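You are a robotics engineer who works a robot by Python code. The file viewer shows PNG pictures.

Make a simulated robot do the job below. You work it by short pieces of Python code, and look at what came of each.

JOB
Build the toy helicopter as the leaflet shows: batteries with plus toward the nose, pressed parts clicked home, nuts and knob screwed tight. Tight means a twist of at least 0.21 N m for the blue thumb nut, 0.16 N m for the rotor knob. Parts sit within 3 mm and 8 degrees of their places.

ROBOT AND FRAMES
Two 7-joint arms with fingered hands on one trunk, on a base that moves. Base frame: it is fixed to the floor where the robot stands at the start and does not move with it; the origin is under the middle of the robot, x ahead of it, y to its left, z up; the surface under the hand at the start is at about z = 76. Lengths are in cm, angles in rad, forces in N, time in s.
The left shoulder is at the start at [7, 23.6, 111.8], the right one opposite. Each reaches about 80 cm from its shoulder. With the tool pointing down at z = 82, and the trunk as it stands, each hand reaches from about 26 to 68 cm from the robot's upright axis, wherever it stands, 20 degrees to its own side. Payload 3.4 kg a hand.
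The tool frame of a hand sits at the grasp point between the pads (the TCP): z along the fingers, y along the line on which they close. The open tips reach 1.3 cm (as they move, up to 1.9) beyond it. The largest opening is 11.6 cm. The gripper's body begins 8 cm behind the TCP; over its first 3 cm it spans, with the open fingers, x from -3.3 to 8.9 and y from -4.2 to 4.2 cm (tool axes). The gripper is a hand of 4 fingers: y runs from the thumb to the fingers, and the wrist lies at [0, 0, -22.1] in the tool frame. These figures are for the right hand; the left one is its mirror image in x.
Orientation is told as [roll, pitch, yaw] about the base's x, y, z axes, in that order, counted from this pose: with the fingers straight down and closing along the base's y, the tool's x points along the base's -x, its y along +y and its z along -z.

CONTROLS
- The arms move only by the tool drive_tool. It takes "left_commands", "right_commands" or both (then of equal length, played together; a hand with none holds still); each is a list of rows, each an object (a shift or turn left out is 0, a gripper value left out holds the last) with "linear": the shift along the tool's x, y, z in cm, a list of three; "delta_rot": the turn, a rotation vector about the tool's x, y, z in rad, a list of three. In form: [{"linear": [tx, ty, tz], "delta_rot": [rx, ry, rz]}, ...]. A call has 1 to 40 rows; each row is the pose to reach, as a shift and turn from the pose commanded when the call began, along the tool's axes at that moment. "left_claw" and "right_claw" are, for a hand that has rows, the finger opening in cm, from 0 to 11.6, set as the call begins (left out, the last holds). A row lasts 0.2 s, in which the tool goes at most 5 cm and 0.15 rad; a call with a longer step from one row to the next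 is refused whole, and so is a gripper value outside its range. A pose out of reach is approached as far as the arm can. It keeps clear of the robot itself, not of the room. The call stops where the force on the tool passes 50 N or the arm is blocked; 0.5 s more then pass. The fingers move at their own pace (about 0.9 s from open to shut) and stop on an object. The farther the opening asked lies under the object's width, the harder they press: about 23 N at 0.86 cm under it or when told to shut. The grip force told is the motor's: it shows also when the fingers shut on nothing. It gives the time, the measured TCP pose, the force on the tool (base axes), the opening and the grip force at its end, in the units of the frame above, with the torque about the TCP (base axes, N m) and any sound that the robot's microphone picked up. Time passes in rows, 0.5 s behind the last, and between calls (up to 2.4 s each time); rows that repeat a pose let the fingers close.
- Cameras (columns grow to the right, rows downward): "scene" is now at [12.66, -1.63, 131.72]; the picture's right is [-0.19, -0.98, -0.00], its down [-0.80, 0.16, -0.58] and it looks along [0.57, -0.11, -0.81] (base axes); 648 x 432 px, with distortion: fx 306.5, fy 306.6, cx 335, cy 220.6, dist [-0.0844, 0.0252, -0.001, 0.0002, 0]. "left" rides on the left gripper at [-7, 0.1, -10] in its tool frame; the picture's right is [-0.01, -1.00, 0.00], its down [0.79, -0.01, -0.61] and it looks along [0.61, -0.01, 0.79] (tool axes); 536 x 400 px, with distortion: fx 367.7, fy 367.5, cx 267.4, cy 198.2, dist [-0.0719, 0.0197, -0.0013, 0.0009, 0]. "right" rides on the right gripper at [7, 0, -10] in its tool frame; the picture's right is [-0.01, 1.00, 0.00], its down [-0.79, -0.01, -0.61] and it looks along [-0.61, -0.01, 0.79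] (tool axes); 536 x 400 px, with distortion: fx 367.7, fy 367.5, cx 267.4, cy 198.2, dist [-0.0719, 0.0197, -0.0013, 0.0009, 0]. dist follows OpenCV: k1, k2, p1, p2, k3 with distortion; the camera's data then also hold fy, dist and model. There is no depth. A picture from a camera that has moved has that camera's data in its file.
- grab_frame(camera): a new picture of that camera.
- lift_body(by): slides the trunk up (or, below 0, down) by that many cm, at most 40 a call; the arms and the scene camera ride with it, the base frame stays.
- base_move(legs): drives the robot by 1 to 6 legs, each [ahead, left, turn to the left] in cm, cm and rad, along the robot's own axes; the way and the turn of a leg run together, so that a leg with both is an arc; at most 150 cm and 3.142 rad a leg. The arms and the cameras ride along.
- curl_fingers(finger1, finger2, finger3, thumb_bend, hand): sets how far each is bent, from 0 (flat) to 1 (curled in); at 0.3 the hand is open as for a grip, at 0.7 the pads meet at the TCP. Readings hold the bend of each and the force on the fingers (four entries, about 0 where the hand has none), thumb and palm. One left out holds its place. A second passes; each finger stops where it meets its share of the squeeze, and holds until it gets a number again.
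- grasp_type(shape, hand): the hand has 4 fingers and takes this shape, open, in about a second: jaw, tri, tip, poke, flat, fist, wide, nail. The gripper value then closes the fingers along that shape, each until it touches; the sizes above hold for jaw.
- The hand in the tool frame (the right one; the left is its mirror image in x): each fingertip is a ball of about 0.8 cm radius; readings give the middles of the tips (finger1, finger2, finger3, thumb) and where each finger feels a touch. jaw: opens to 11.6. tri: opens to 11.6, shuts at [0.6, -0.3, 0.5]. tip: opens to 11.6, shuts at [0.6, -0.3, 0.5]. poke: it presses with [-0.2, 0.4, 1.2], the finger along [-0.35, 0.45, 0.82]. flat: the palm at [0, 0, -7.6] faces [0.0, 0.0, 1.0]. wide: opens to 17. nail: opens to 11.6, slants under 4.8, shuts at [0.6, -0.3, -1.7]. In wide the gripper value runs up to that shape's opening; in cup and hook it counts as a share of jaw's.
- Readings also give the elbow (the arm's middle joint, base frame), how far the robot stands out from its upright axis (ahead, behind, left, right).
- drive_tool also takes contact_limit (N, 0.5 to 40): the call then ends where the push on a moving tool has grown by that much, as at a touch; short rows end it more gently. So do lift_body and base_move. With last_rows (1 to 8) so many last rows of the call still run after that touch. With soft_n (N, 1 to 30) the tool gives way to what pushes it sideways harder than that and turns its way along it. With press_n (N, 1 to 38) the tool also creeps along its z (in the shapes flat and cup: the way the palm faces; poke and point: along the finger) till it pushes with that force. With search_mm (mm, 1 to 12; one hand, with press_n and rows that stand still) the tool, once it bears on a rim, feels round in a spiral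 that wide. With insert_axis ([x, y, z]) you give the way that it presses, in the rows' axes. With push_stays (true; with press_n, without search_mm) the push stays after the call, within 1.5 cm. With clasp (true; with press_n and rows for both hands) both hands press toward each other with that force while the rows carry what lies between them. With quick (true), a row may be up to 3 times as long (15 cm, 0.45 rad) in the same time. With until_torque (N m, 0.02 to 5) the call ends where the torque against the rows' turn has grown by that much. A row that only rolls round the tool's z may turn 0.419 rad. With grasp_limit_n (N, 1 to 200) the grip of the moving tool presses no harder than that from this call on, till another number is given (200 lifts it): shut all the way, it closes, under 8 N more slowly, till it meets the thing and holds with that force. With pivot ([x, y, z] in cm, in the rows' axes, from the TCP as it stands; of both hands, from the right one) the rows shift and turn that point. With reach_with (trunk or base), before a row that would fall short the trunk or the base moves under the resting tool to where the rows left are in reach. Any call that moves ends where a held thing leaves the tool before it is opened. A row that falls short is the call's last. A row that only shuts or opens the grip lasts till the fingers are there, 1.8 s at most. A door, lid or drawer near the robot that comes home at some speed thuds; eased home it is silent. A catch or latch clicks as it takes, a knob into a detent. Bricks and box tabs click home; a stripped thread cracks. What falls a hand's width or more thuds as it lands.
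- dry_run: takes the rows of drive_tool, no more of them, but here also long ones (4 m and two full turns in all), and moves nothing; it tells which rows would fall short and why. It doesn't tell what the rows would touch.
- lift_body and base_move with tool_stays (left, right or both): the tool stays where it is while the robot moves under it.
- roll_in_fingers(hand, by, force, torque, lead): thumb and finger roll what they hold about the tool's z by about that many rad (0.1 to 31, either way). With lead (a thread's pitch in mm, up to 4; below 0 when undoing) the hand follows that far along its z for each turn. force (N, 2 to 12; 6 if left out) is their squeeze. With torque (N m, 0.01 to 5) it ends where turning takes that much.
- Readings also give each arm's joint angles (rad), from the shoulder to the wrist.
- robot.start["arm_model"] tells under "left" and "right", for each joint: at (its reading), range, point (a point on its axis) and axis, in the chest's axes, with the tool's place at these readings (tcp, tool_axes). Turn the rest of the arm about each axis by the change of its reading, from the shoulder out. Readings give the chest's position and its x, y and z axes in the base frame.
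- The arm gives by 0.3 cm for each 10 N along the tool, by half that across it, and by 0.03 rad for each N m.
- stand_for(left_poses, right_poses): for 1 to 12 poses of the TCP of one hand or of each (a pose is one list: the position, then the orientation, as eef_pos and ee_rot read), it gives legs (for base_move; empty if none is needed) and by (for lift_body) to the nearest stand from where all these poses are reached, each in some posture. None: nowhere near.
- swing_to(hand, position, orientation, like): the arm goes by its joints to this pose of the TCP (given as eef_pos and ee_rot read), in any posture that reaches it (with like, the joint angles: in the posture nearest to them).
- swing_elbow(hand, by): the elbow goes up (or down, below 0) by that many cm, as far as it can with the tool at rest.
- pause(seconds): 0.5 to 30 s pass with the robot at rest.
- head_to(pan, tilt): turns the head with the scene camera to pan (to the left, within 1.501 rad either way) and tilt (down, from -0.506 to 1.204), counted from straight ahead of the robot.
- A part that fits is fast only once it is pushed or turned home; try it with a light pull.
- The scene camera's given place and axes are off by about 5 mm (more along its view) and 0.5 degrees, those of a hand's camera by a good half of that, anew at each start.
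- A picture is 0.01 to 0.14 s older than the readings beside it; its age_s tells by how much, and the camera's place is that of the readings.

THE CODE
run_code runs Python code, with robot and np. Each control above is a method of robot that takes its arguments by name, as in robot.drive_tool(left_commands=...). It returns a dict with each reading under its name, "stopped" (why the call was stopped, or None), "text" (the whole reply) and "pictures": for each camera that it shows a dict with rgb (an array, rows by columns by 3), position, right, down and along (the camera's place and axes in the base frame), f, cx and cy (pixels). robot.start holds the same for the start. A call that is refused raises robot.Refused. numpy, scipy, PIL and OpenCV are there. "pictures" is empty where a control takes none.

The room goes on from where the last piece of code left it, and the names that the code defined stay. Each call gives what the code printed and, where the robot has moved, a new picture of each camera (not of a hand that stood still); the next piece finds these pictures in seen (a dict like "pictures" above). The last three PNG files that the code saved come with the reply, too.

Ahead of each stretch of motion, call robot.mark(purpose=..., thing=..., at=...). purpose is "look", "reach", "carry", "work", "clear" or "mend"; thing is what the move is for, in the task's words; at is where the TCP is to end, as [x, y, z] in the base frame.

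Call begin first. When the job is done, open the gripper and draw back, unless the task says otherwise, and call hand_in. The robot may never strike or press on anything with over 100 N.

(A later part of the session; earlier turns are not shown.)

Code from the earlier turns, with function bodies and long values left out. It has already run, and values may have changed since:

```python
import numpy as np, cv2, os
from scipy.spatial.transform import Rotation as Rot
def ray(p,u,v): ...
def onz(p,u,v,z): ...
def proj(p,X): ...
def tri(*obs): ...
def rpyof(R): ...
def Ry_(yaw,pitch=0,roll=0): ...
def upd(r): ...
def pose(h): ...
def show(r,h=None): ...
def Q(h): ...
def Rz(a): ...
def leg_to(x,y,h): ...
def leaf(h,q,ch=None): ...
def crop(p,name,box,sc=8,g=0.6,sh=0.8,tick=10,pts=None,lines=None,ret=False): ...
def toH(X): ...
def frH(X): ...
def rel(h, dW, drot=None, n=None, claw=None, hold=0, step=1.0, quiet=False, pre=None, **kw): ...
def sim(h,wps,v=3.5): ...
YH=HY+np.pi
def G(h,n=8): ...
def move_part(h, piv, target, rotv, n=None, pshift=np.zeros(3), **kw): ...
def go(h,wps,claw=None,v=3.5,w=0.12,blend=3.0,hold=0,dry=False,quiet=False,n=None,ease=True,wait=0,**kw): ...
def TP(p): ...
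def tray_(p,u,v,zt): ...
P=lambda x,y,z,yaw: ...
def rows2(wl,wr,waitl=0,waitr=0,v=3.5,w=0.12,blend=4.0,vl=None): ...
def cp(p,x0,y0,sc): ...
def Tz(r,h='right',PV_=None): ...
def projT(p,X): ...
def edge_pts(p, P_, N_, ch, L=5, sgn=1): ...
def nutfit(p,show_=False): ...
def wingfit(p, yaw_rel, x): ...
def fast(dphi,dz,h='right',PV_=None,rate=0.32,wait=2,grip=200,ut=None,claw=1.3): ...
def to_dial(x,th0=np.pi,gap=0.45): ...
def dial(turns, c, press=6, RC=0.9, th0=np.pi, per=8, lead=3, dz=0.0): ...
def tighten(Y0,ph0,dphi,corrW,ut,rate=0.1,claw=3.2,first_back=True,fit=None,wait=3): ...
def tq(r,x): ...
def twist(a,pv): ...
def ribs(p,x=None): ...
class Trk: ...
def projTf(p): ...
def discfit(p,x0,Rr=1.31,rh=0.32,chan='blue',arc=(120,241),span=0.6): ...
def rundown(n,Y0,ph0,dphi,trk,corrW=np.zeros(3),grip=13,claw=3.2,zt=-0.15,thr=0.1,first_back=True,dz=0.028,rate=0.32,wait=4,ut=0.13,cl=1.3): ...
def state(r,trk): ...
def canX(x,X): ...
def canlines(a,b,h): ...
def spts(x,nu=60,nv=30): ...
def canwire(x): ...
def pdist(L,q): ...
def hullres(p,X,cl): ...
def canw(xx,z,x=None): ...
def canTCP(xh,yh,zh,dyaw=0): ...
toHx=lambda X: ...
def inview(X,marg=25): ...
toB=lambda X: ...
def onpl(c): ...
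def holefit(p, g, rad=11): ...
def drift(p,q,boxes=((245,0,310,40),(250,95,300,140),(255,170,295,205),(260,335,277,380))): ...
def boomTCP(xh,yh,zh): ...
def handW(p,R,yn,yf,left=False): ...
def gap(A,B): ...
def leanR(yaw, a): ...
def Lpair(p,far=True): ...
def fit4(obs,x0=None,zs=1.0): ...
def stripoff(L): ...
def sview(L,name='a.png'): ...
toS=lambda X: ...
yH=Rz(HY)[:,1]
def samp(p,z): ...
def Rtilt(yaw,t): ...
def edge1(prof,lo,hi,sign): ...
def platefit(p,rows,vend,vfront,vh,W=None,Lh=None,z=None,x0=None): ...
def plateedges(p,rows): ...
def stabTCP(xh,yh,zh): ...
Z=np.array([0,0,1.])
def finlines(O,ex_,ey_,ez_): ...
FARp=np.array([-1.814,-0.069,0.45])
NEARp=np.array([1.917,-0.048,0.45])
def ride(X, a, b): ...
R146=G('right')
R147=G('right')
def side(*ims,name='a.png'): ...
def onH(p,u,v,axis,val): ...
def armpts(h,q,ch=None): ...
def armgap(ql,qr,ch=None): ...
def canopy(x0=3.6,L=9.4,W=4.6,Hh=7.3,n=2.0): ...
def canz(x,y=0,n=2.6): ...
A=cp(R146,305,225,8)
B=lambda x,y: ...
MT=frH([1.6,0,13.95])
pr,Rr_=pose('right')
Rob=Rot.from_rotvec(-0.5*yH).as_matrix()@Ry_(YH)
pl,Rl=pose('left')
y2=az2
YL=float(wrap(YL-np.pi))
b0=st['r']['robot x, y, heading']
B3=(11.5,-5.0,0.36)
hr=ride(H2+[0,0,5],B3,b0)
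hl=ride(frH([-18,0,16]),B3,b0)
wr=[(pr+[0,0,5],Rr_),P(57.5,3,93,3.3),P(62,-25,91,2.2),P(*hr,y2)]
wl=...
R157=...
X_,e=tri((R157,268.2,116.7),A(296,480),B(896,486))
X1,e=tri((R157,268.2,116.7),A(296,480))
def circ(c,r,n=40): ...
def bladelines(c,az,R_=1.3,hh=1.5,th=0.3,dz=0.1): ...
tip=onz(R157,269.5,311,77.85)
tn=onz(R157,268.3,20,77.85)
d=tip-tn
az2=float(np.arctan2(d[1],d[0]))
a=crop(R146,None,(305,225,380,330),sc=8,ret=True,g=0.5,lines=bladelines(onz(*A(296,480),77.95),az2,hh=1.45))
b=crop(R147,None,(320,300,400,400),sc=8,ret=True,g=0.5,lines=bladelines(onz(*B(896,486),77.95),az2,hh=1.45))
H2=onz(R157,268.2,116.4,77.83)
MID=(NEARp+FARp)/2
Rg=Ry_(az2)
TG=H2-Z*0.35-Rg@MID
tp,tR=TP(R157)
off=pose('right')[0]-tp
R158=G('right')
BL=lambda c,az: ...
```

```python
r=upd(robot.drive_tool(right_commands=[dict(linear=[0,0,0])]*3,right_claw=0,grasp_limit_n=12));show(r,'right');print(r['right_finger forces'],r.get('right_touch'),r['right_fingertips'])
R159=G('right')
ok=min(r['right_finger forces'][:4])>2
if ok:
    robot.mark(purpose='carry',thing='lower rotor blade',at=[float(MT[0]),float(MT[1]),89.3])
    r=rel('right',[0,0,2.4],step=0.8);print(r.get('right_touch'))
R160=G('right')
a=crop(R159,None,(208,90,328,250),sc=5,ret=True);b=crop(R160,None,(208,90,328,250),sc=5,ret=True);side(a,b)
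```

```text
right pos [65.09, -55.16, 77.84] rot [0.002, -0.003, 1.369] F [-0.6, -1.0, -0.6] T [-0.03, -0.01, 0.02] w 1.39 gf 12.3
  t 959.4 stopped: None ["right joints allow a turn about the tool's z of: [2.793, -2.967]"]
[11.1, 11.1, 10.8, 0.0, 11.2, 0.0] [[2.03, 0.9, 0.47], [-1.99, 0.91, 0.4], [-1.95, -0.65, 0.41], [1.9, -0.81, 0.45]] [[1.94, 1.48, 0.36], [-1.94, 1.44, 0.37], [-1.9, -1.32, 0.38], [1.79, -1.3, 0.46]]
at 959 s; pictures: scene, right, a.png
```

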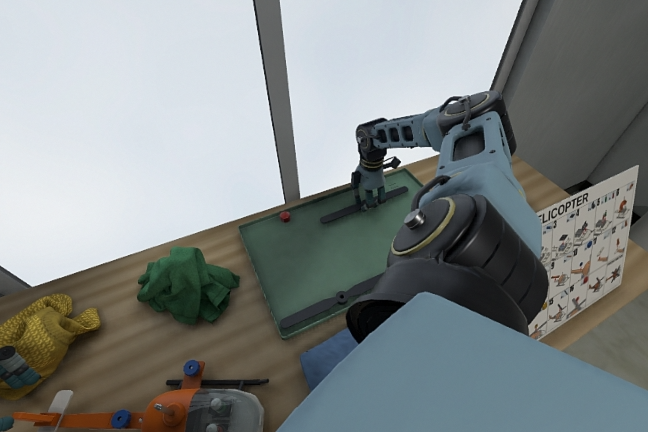

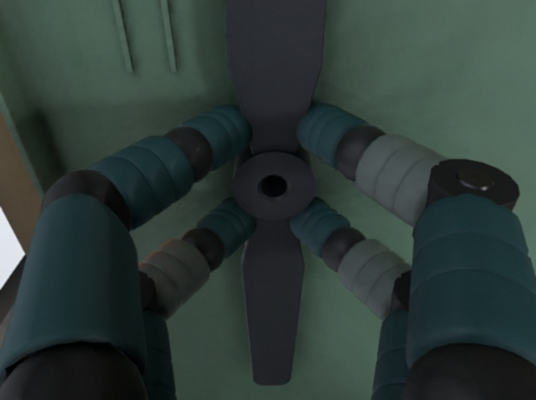

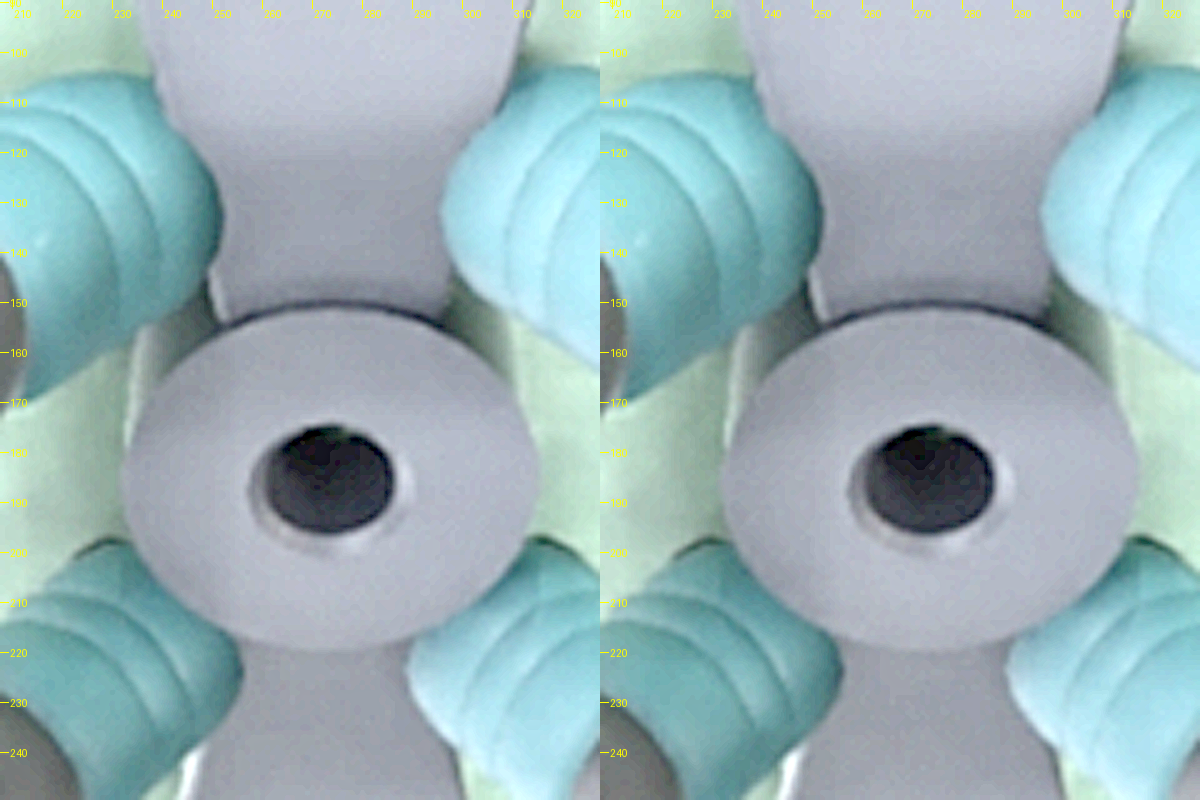

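```python
robot.mark(purpose='carry',thing='lower rotor blade',at=[float(MT[0]),float(MT[1]),89.3])
r=rel('right',[0,0,2.4],step=0.8);print(r.get('right_touch'))
R160=G('right')
a=crop(R159,None,(208,90,328,250),sc=5,ret=True);b=crop(R160,None,(208,90,328,250),sc=5,ret=True);side(a,b)
a=crop(R159,None,(228,330,318,400),sc=5,ret=True);b=crop(R160,None,(228,330,318,400),sc=5,ret=True);side(a,b,name='b.png')
```

```text
right pos [64.92, -55.24, 80.35] rot [0.0, -0.003, 1.369] F [-0.2, -0.8, -0.4] T [0.0, -0.03, -0.02] w 1.39 gf 12.4
  t 960.5 stopped: None ["right joints allow a turn about the tool's z of: [2.793, -2.967]"]
  tips [[1.94, 1.48, 0.36], [-1.94, 1.44, 0.37], [-1.9, -1.32, 0.38], [1.79, -1.3, 0.46]] ff [11.1, 11.0, 11.0, 0.1, 11.2, 0.1]
[[1.96, 1.05, 0.33], [-1.94, 0.81, 0.42], [-1.98, -0.71, 0.35], [1.82, -0.82, 0.34]]
at 960 s; pictures: scene, right, a.png, b.png
```

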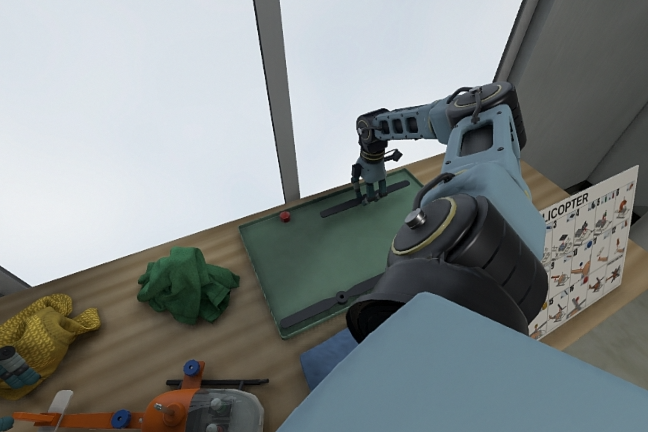

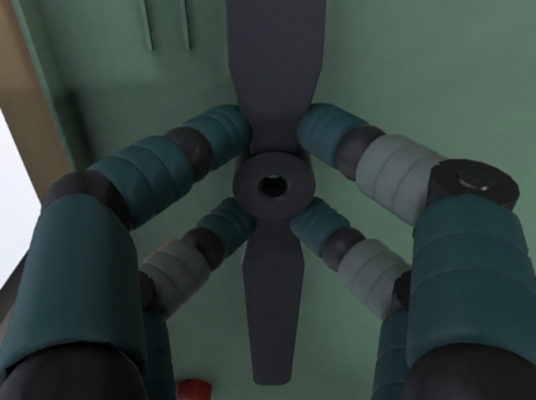

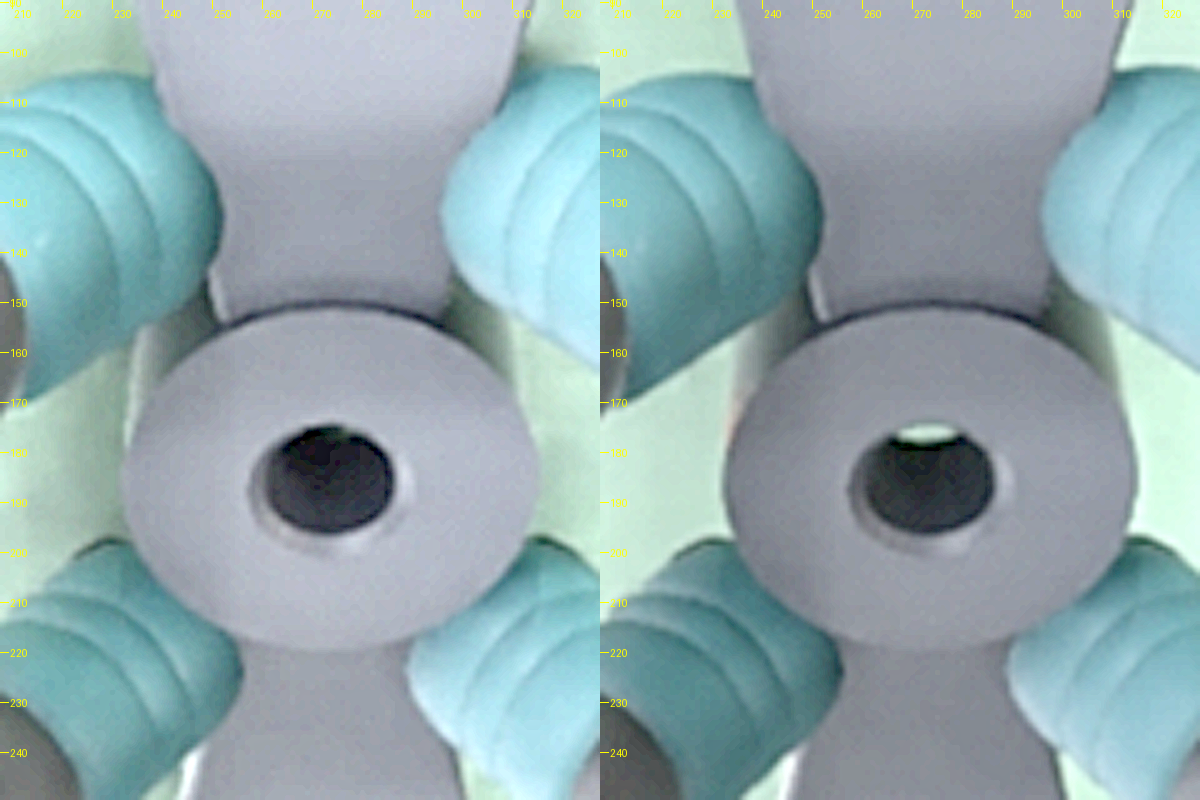

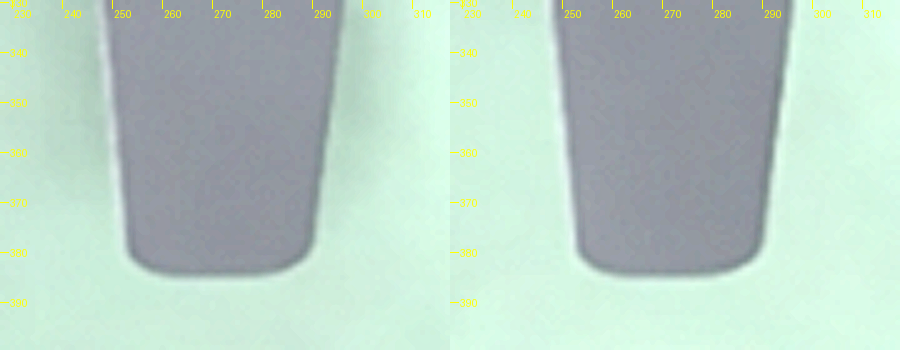

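```python
RL=Ry_(YL);hv=MT-RL@np.array([-3.4,3.7,3.2]);print(hv)
w=[P(63.5,-50,87.5,1.4),P(55,-17,96.5,1.75),(hv,RL)]
d=go('right',w,v=2.6,w=0.1,blend=8,dry=True)
if d['text'].startswith('every row'):
    r=go('right',w,v=2.6,w=0.1,blend=8);print(r['right_finger forces'],r['right_elbow'],Q('right'))
    R161=G('right');L161=G('left')
    crop(R161,'a.png',(218,110,418,270),sc=5,pts=[MT]);crop(L161,'b.png',(200,190,370,330),sc=6,pts=[MT])
```

```text
[48.939  3.106 96.583]
27 every row is in reach
right fingertips at the last pose, as now bent (base frame): [[48.5, 1.0, 96.0], [47.2, 4.6, 95.9], [49.8, 5.5, 95.9], [51.1, 2.0, 96.0]]
right pos [49.15, 3.52, 96.38] rot [0.001, 0.004, 1.912] F [-0.1, 0.0, 0.6] T [-0.02, -0.01, -0.01] w 1.42 gf 11.8
  t 966.6 stopped: None ["right joints allow a turn about the tool's z of: [1.571, -4.363]"]
[11.2, 11.3, 11.1, 0.0, 11.3, 0.0] [53.05, -26.02, 112.94] [ 1.283  0.501 -1.311  2.    -1.756  1.785  1.466]
at 967 s; pictures: scene, right, a.png, b.png
```

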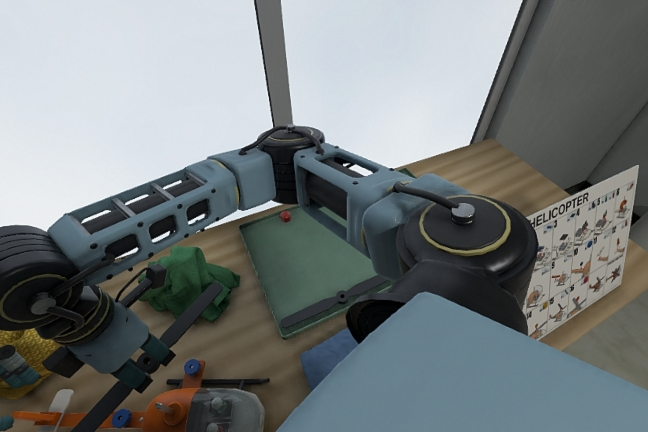

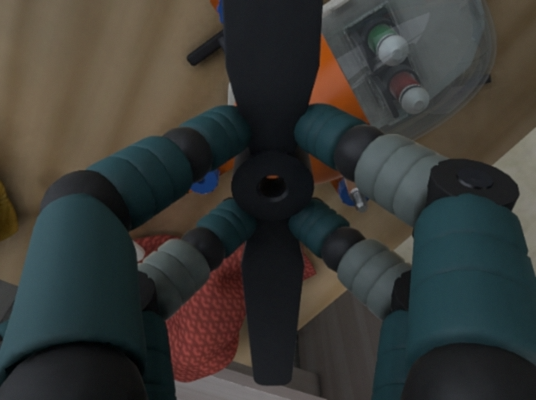

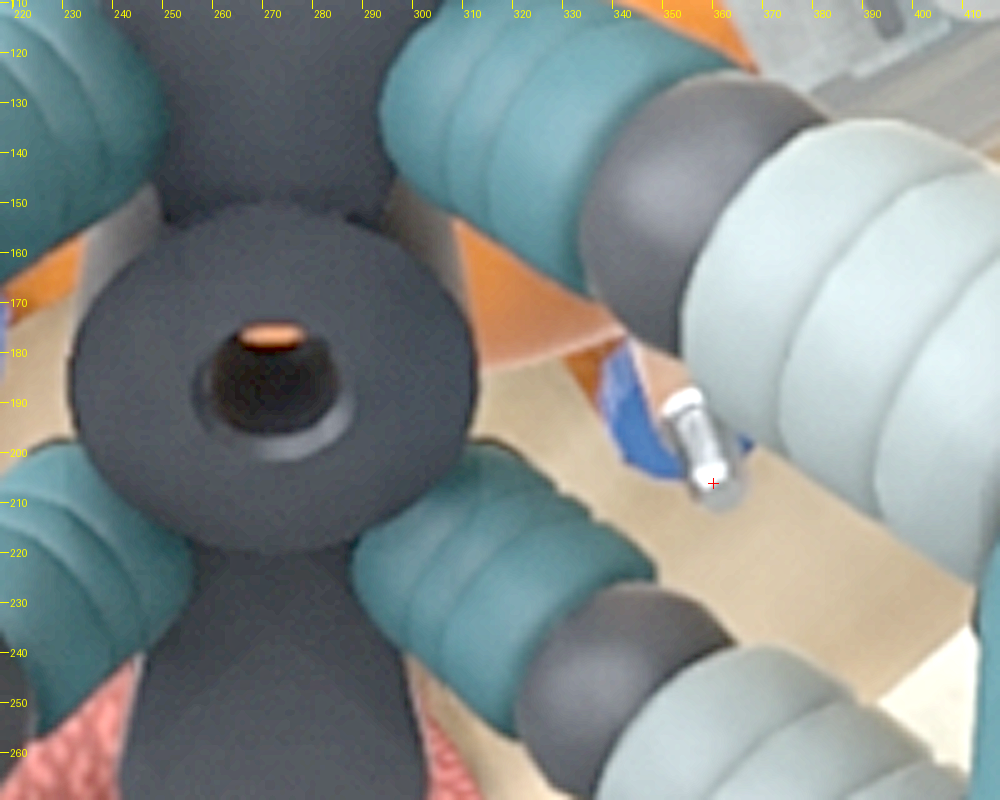

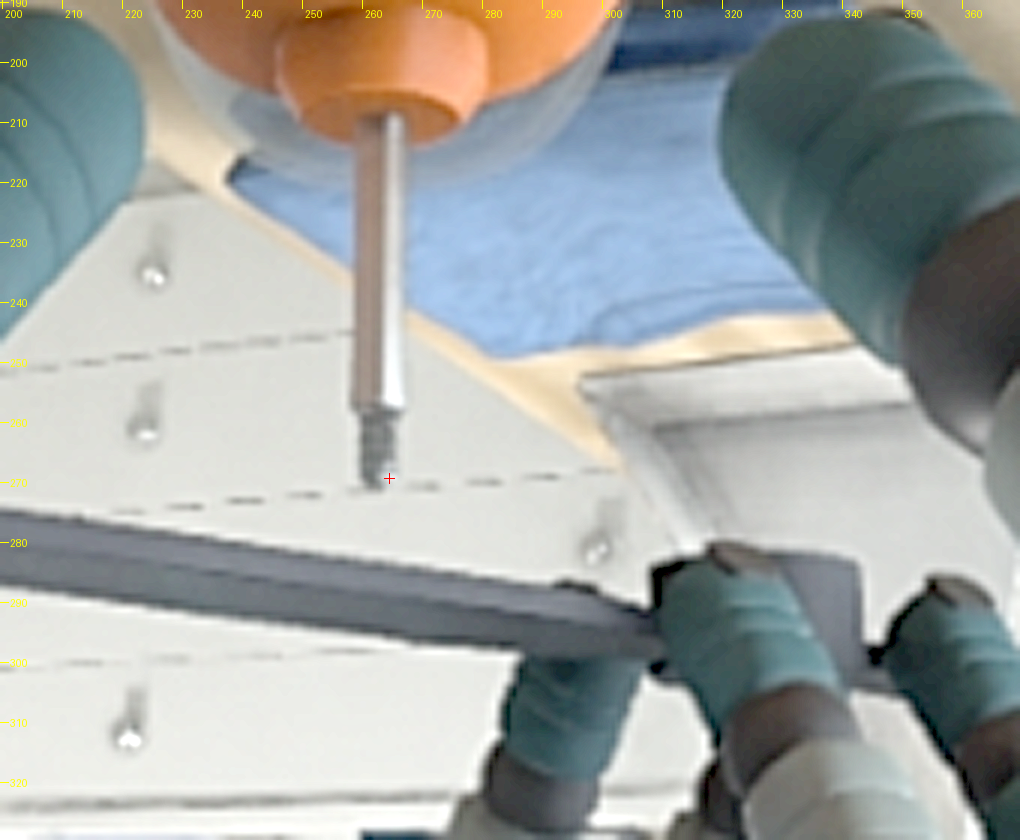

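```python
X_,e=tri((R161,360.8,207),(L161,262.6,270.3));print('mast top',X_,toH(X_),e)
Mr=onz(R161,360.8,207,93.42);print('mast (right cam)',Mr)
tp,tR=TP(R161)
HUB_T=tray_(R161,272.4,186.7,0.1);print('hub top in tool',HUB_T, np.linalg.norm(tray_(R161,231.3,186,0.1)-tray_(R161,313.6,186,0.1)))
HB_T=HUB_T+[0,0,1.37];hb=tp+tR@HB_T;print('hub bottom',hb,'left sees at',proj(L161,hb))
o,d=ray(L161,325.5,282.3);print('left ray nearest',o+d*((hb-o)@d)-hb)
dW=Mr+Z*0.5-hb;print(dW,rpyof(tR))
dr=Rot.from_matrix(RL@tR.T).as_rotvec();print(dr)
r=move_part('right',hb+(pose('right')[0]-tp),Mr+Z*0.5+(pose('right')[0]-tp),dr,n=5)
R162=G('right');L162=G('left');tp,tR=TP(R162);hb=tp+tR@HB_T;print(hb-Mr,rpyof(tR))
crop(L162,'a.png',(215,230,315,320),sc=10,pts=[hb,Mr]);crop(R162,'b.png',(168,40,368,260),sc=4,pts=[Mr])
```

```text
mast top [44.218  5.105 93.428] [ 1.611 -0.103 13.994] [0.07, 0.07]
mast (right cam) [44.281  5.061 93.42 ]
hub top in tool [-0.13   0.019  0.1  ] 2.7866070684455977
hub bottom [49.139  3.445 94.868] left sees at [325.682 283.776]
left ray nearest [ 0.002  0.022 -0.112]
[-4.858  1.615 -0.948] [0.    0.005 1.913]
[0.005 0.002 0.003]
right pos [44.31, 4.91, 95.41] rot [0.004, 0.001, 1.913] F [-0.1, -0.9, -0.1] T [0.01, -0.03, 0.01] w 1.31 gf 11.9
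  t 968.2 stopped: None ["right joints allow a turn about the tool's z of: [1.396, -4.538]"]
[ 0.052 -0.11   0.6  ] [0.005 0.001 1.912]
at 968 s; pictures: scene, right, a.png, b.png
```

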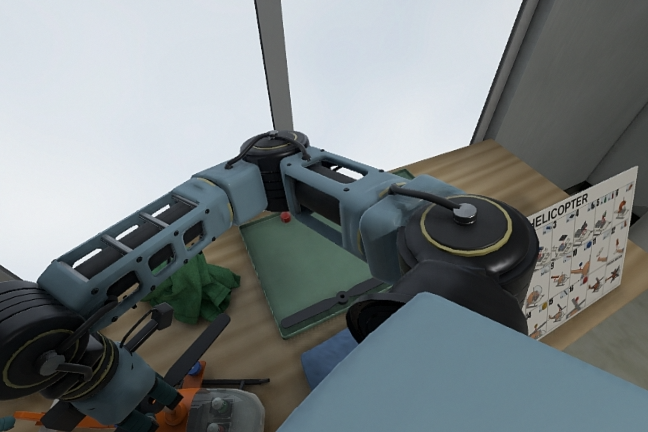

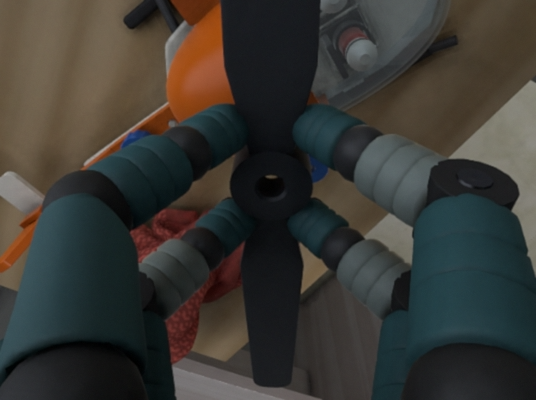

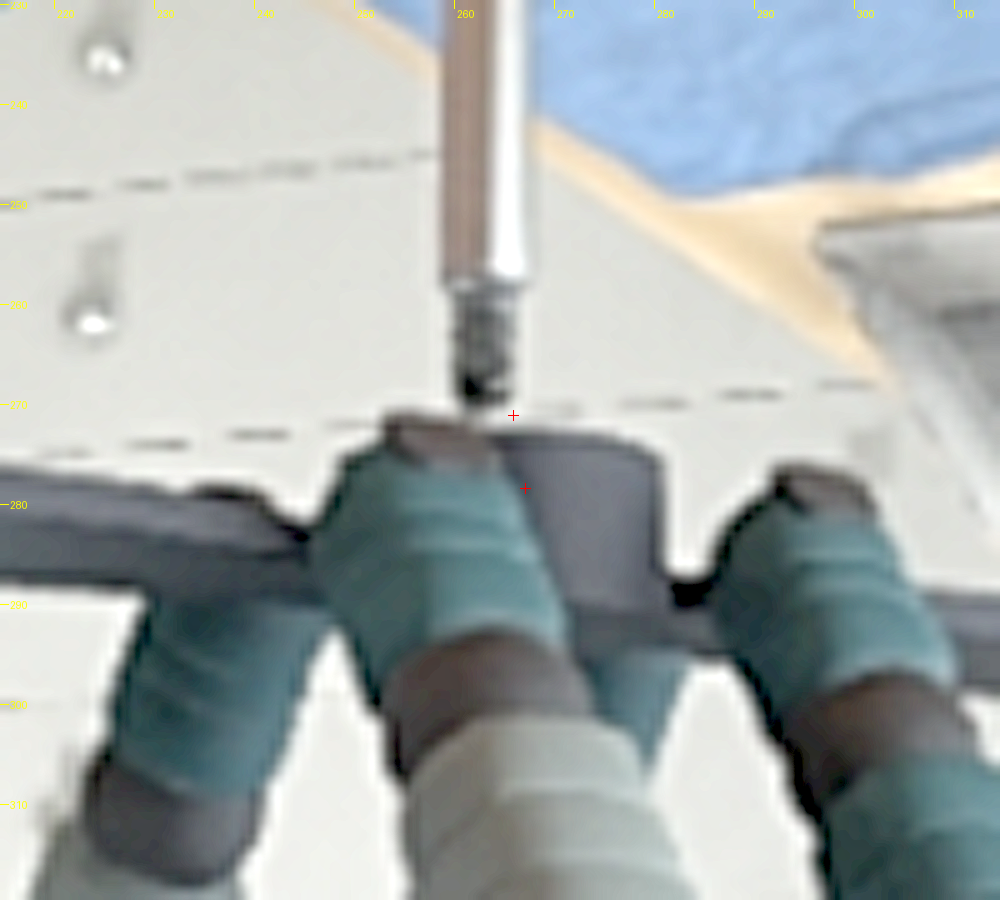

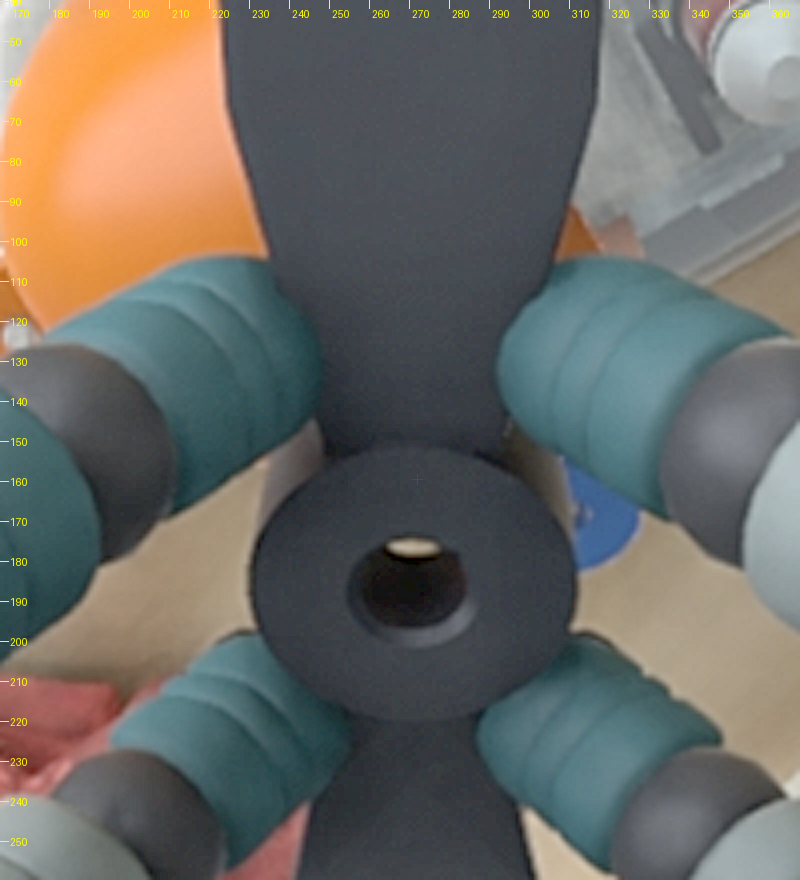

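```python
r=rel('right',-yH*0.09+[0,0,-2.3],n=8,pre=-yH*0.09,contact_limit=4)
R163=G('right');L163=G('left');tp,tR=TP(R163);hb=tp+tR@HB_T;print(hb-Mr)
a=crop(L163,None,(215,200,315,300),sc=7,ret=True);b=crop(R163,None,(221,130,321,230),sc=7,ret=True);side(a,b)
```

```text
right pos [44.26, 4.95, 93.14] rot [0.006, -0.001, 1.911] F [-1.1, 0.3, -0.2] T [-0.01, 0.01, 0.0] w 1.35 gf 12.3
  t 970.5 stopped: None ["right joints allow a turn about the tool's z of: [1.396, -4.538]"]
  tips [[1.84, 1.36, 0.34], [-1.91, 1.19, 0.28], [-1.82, -1.14, 0.34], [1.9, -1.22, 0.43]] ff [9.3, 10.0, 9.7, 0.0, 8.6, 0.0]
[ 0.072  0.1   -1.698]
at 971 s; pictures: scene, right, a.png
```

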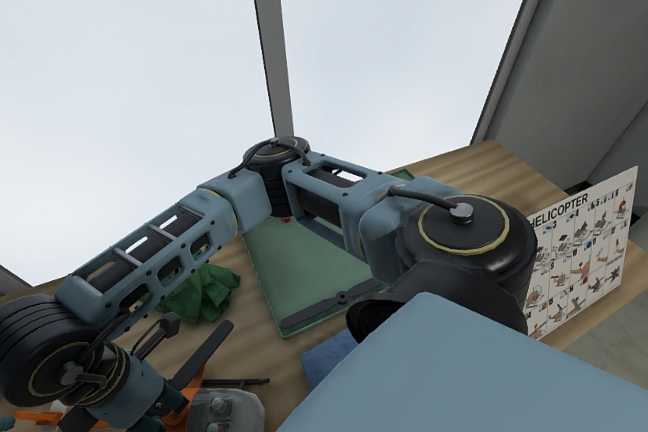

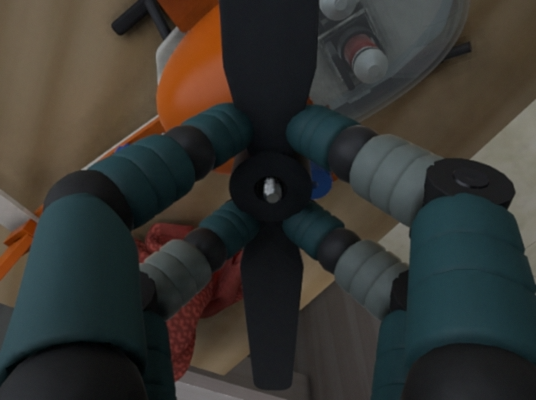

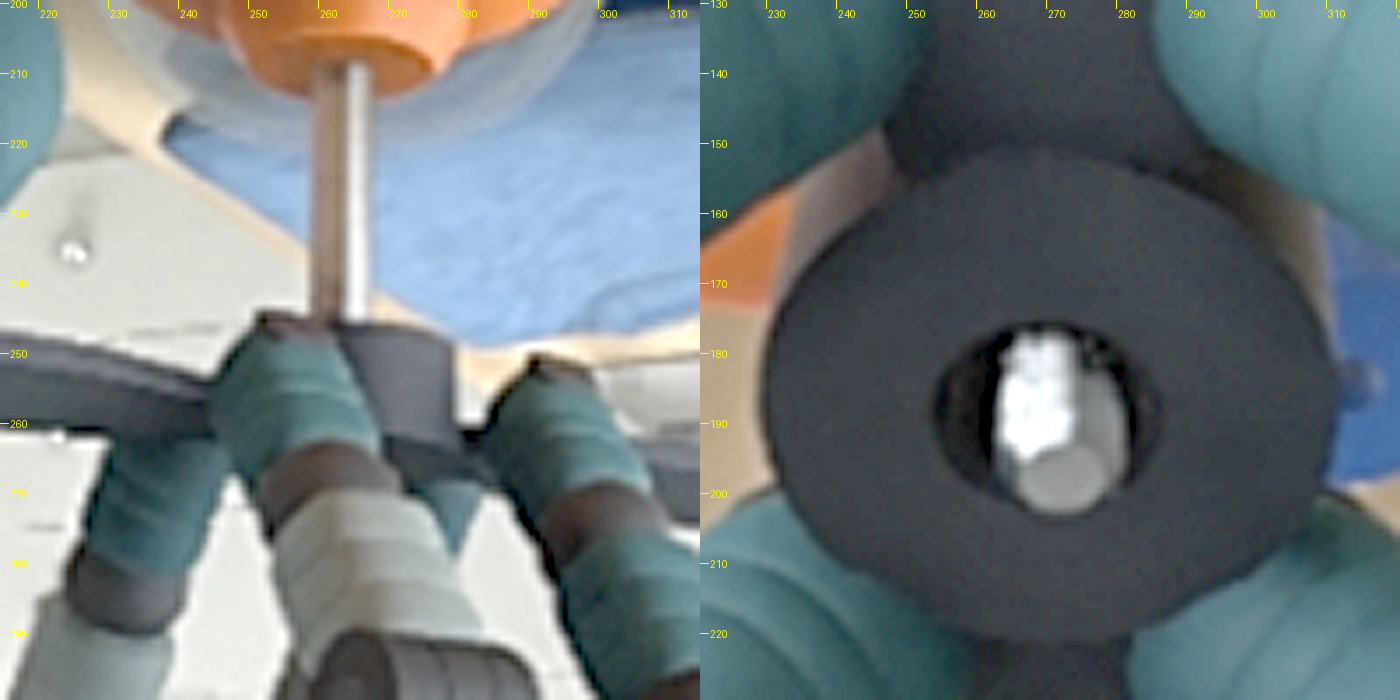

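```python
r=rel('right',[-0.05,-0.03,-3.9],n=8,contact_limit=4.5);print(r.get('right_touch'))
R164=G('right');L164=G('left');tp,tR=TP(R164);hb=tp+tR@HB_T;print(toH(hb))
a=crop(L164,None,(215,180,315,280),sc=7,ret=True);b=crop(R164,None,(201,110,341,290),sc=4,ret=True);side(a,b)
```

```text
right pos [44.19, 4.93, 89.32] rot [-0.001, -0.005, 1.914] F [0.1, 0.2, 4.4] T [0.01, 0.0, 0.01] w 1.35 gf 11.5
  t 972.5 stopped: None ["right joints allow a turn about the tool's z of: [1.571, -4.538]"]
  tips [[1.84, 1.36, 0.34], [-1.91, 1.19, 0.28], [-1.91, -1.04, 0.39], [1.9, -1.25, 0.45]] ff [9.7, 10.5, 10.5, 0.0, 9.2, 0.1]
[[1.97, 0.88, 0.26], [-1.82, 0.89, 0.31], [-1.89, -0.83, 0.29], [1.99, -0.89, 0.38]]
[ 1.584 -0.152  8.383]
at 972 s; pictures: scene, right, a.png
```

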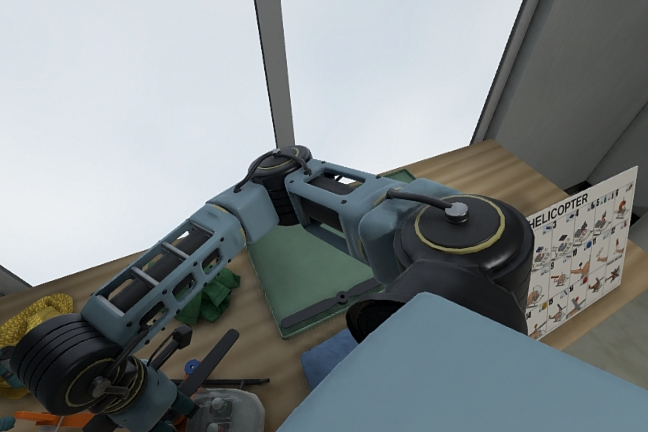

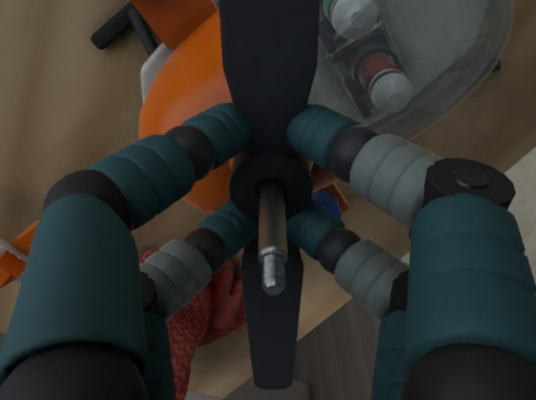

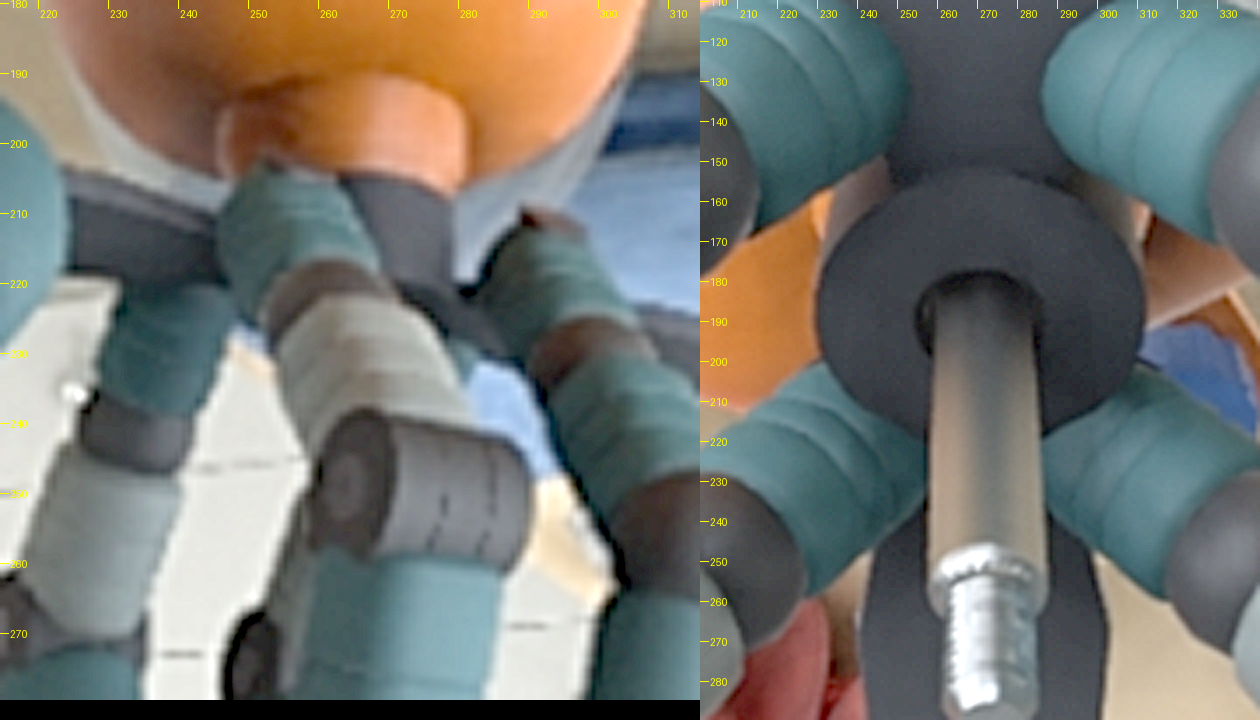

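```python
ys=2.93;Rs=Ry_(ys);SP=np.array([42.93,-56.1,77.95]);TG=SP-Z*0.55-Rs@FARp;print(TG)
pr,Rr_=pose('right');xt=Rr_[:,0]
w=[(pr+Z*3.0,Rr_),(pr+Z*5.5+xt*8,Rr_),P(55,-25,93,2.3),P(47.5,-50,85.5,2.8),(TG+Z*4.2,Rs)]
sim('right',w)
d=go('right',w,v=3.8,blend=4,wait=2,dry=True)
if d['text'].startswith('every row'):
    robot.mark(purpose='reach',thing='yellow spacer',at=[float(a) for a in TG])
    r=go('right',w,v=3.8,blend=4,wait=2,claw=3.3);print(r['right_elbow'],leaf('right',Q('right')))
    R165=G('right');L165=G('left');S165=G('scene')
    crop(R165,'a.png',(188,70,348,230),sc=6,lines=[circ(SP,1.15),circ(SP-Z*1.45,1.15)]);crop(L165,'b.png',(60,130,480,300),sc=3)
```

```text
[ 44.689 -56.548  77.85 ]
  maxerr 0.0 minmargin 0.14 leaf 12.3 min elbow z 111.3 end [ 1.111  2.197 -1.917  1.829 -1.448  0.813 -1.464] [ 22.82  -51.376 124.816]
23 every row is in reach
right fingertips at the last pose, as now bent (base frame): [[46.4, -58.2, 81.8], [42.7, -57.3, 81.8], [43.2, -55.1, 81.8], [46.9, -55.8, 81.7]]
right pos [44.74, -56.78, 82.0] rot [0.004, 0.001, 2.927] F [-0.2, -0.2, -0.3] T [0.02, 0.04, 0.01] w 3.43 gf 0.0
  t 978.8 stopped: None ["right joints allow a turn about the tool's z of: [4.538, -1.571]"]
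[22.76, -51.54, 124.64] 12.2
at 979 s; pictures: scene, right, a.png, b.png
```

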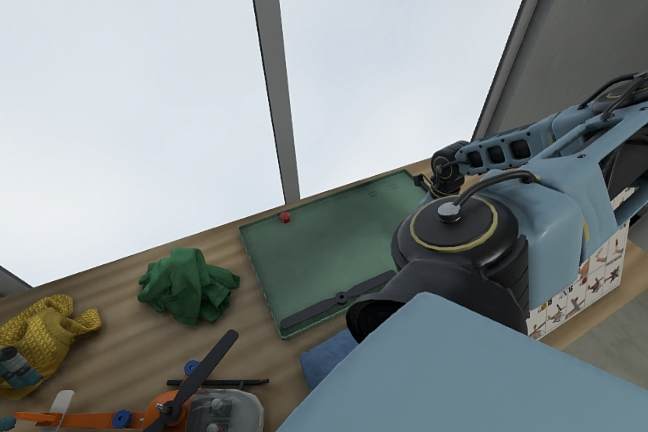

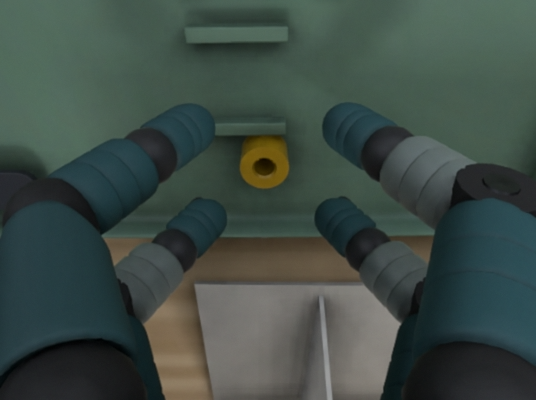

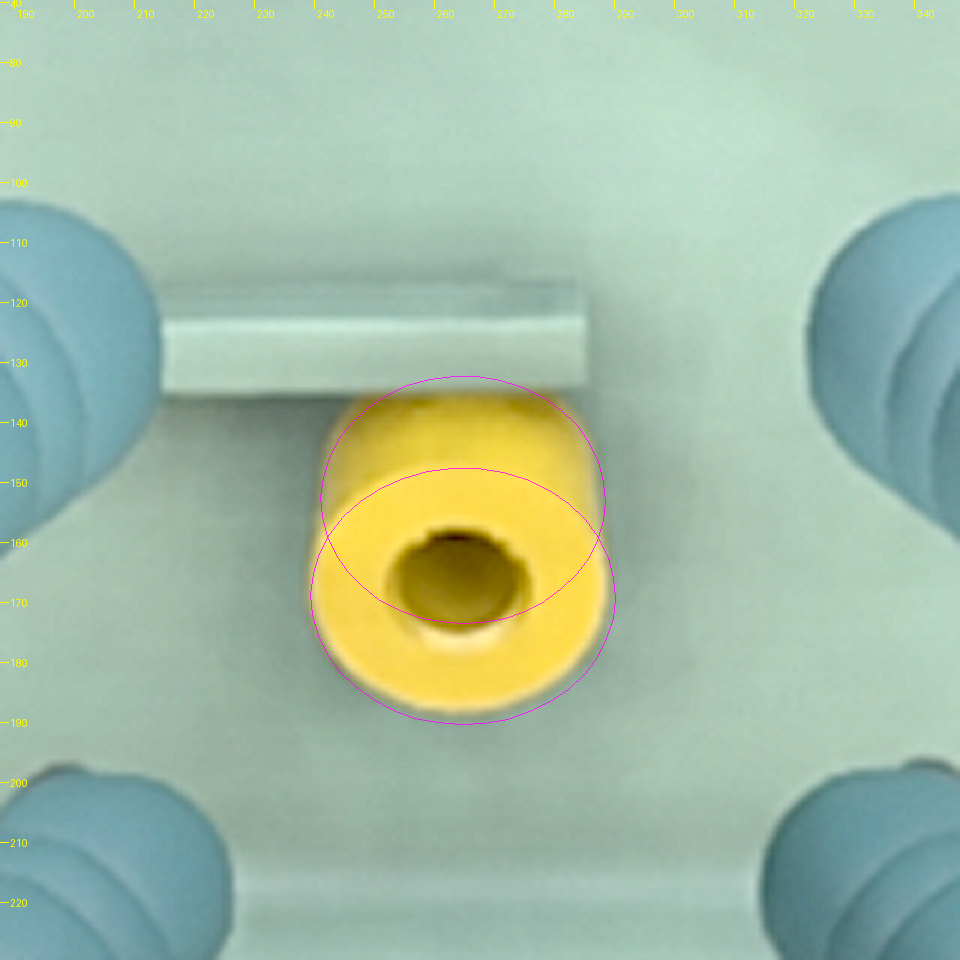

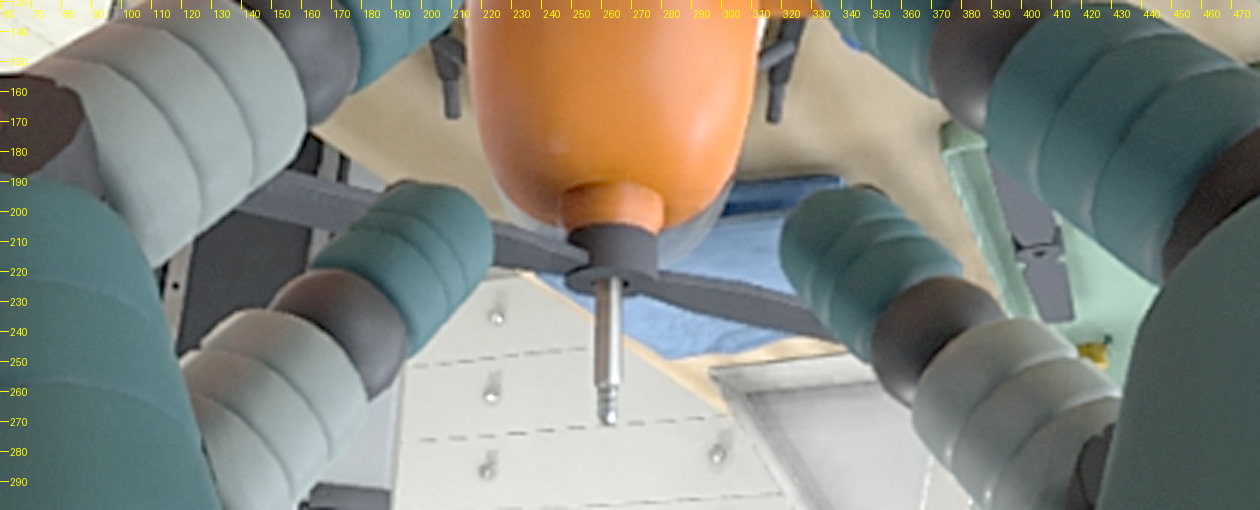

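```python
SP=onz(R165,264.0,167.3,78.03);print(SP,np.linalg.norm(onz(R165,239.3,167.5,78.03)-onz(R165,288.6,167.5,78.03)))
TG=SP-Z*0.6-Rs@FARp;tp,tR=TP(R165);off=pose('right')[0]-tp
r=go('right',[(TG+off,Rs)],v=1.3)
R166=G('right');print(TP(R166),TG)
crop(R166,'a.png',(198,150,338,280),sc=7,lines=[circ(SP,1.12),circ(SP-Z*1.58,1.12),circ(SP,0.55)])
```

```text
[ 43.119 -56.109  78.03 ] 2.2133309104579415
right pos [44.83, -56.46, 78.1] rot [0.004, 0.0, 2.927] F [0.4, -0.1, 1.2] T [-0.07, 0.0, 0.0] w 3.43 gf 0.0
  t 980.7 stopped: None ["right joints allow a turn about the tool's z of: [4.538, -1.571]"]
(array([ 44.929, -56.323,  78.119]), array([[ 0.977, -0.214,  0.001],
       [-0.214, -0.977, -0.002],
       [ 0.001,  0.002, -1.   ]])) [ 44.878 -56.557  77.88 ]
at 981 s; pictures: scene, right, a.png
```

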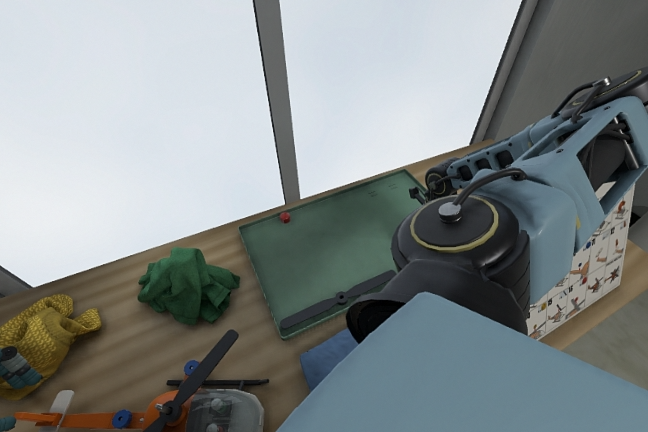

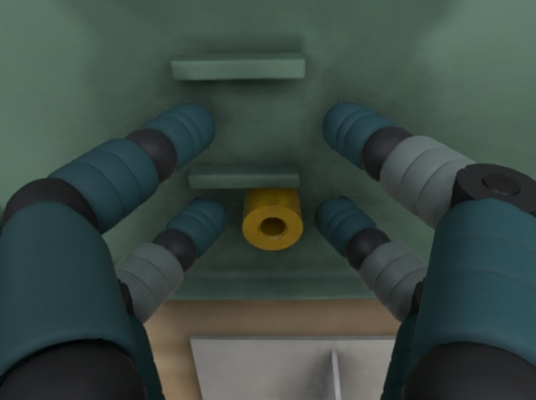

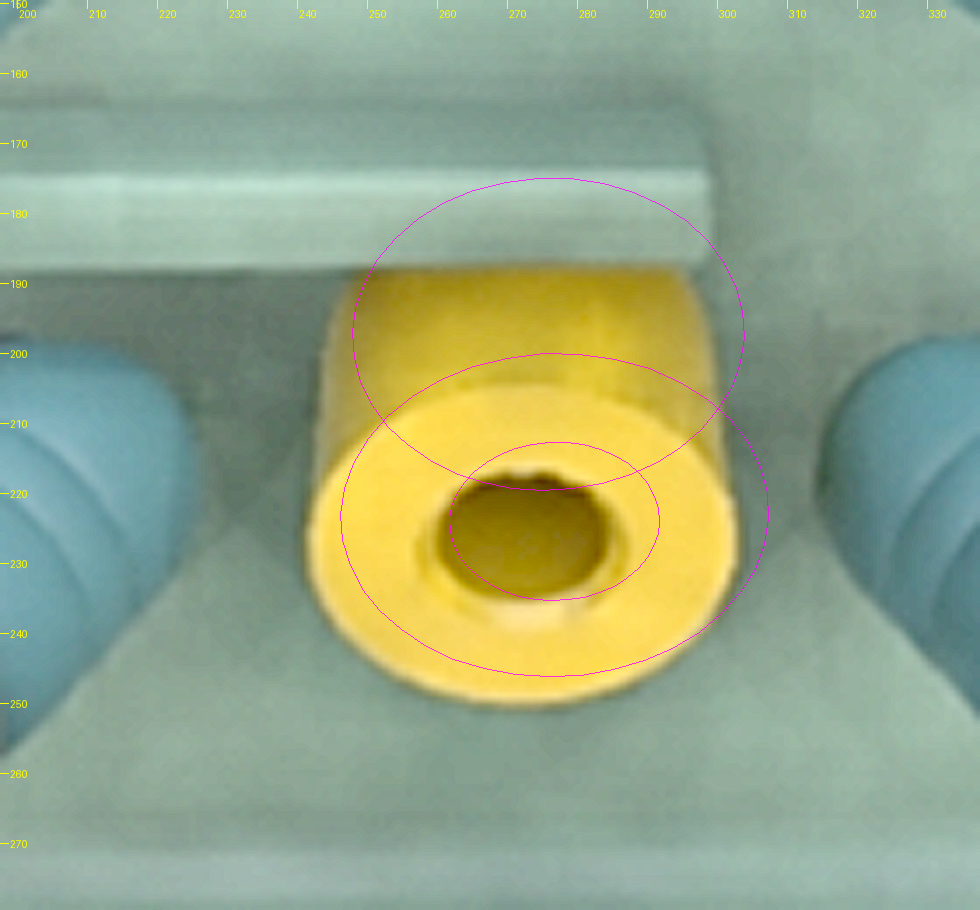

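```python
def widths(p,v,ul,ur,ch='y',hw=1):
    im=p['rgb'].astype(float);f={'y':im[...,0]-im[...,2],'l':im.mean(2),'r':im[...,0]-im[...,1],'d':-im.mean(2),'R':im[...,0]}[ch]
    pr=f[v-hw:v+hw+1].mean(0);g=np.gradient(pr);o=[]
    for u,s in ((ul,1),(ur,-1)):
        ii=np.arange(int(round(u))-3,int(round(u))+4);i=ii[np.argmax(s*g[ii])];jj=np.arange(i-2,i+3);w_=np.clip(s*g[jj],0,None);o.append((w_*jj).sum()/w_.sum())
    return o
for p,v,ul,ur in ((R165,168,239.3,288.6),(R166,227,241.6,303)):
    for ch in 'yR':
        a,b=widths(p,v,ul,ur,ch);print(ch,round(a,2),round(b,2),round(b-a,2),'dia@78.03',np.linalg.norm(onz(p,a,v,78.03)-onz(p,b,v,78.03)).round(3))
for ch in 'd':
    a,b=widths(R158,184,230.3,313,ch);print('hub',a,b,np.linalg.norm(onz(R158,a,184,77.83)-onz(R158,b,184,77.83)))
    a,b=widths(R157,116,237.2,299.3,ch);print('hub',a,b,np.linalg.norm(onz(R157,a,116,77.83)-onz(R157,b,116,77.83)))
for zt in (-0.3,-0.15,0,0.1):print(zt,tray_(R166,272.3,227.8,zt).round(2),np.linalg.norm(tray_(R166,241.6,227.3,zt)-tray_(R166,303,227.3,zt)).round(3))
print(projT(R166,FARp))
```

```text
y 239.7 288.26 48.56 dia@78.03 2.182
R 239.3 288.63 49.33 dia@78.03 2.217
y 241.92 302.68 60.76 dia@78.03 2.24
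R 241.78 302.61 60.83 dia@78.03 2.243
hub 227.22222222222223 317.2 3.04263176335866
hub 236.87027027027028 299.53890489913545 2.7926918773524316
-0.3 [-1.64  0.01 -0.3 ] 2.179
-0.15 [-1.77  0.01 -0.15] 2.212
0 [-1.9   0.01  0.  ] 2.246
0.1 [-1.99  0.01  0.1 ] 2.268
[269.987 217.997]
at 981 s; pictures: none, as the robot has not moved
```

```python
r=upd(robot.drive_tool(right_commands=[dict(linear=[-0.08,0.05,0.08])]*5,right_claw=0,grasp_limit_n=8));show(r,'right');print(r['right_finger forces'],r.get('right_touch'))
R167=G('right')
if min(r['right_finger forces'][1:3])>4:
    robot.mark(purpose='carry',thing='yellow spacer',at=[float(MT[0]+1.4),float(MT[1]-1.1),90.8])
    r=rel('right',[0,0,2.4],step=0.8);print(r.get('right_touch'))
R168=G('right')
a=crop(R167,None,(215,150,325,270),sc=6,ret=True);b=crop(R168,None,(215,150,325,270),sc=6,ret=True);side(a,b)
```

```text
right pos [44.72, -56.44, 78.04] rot [0.004, 0.0, 2.927] F [-0.6, 0.2, 0.4] T [0.01, 0.01, 0.02] w 0.48 gf 1.3
  t 982.3 stopped: None ["right joints allow a turn about the tool's z of: [4.538, -1.571]"]
[0.0, 0.3, 0.3, 0.1, 0.0, 0.0] None
at 982 s; pictures: scene, right, a.png
```

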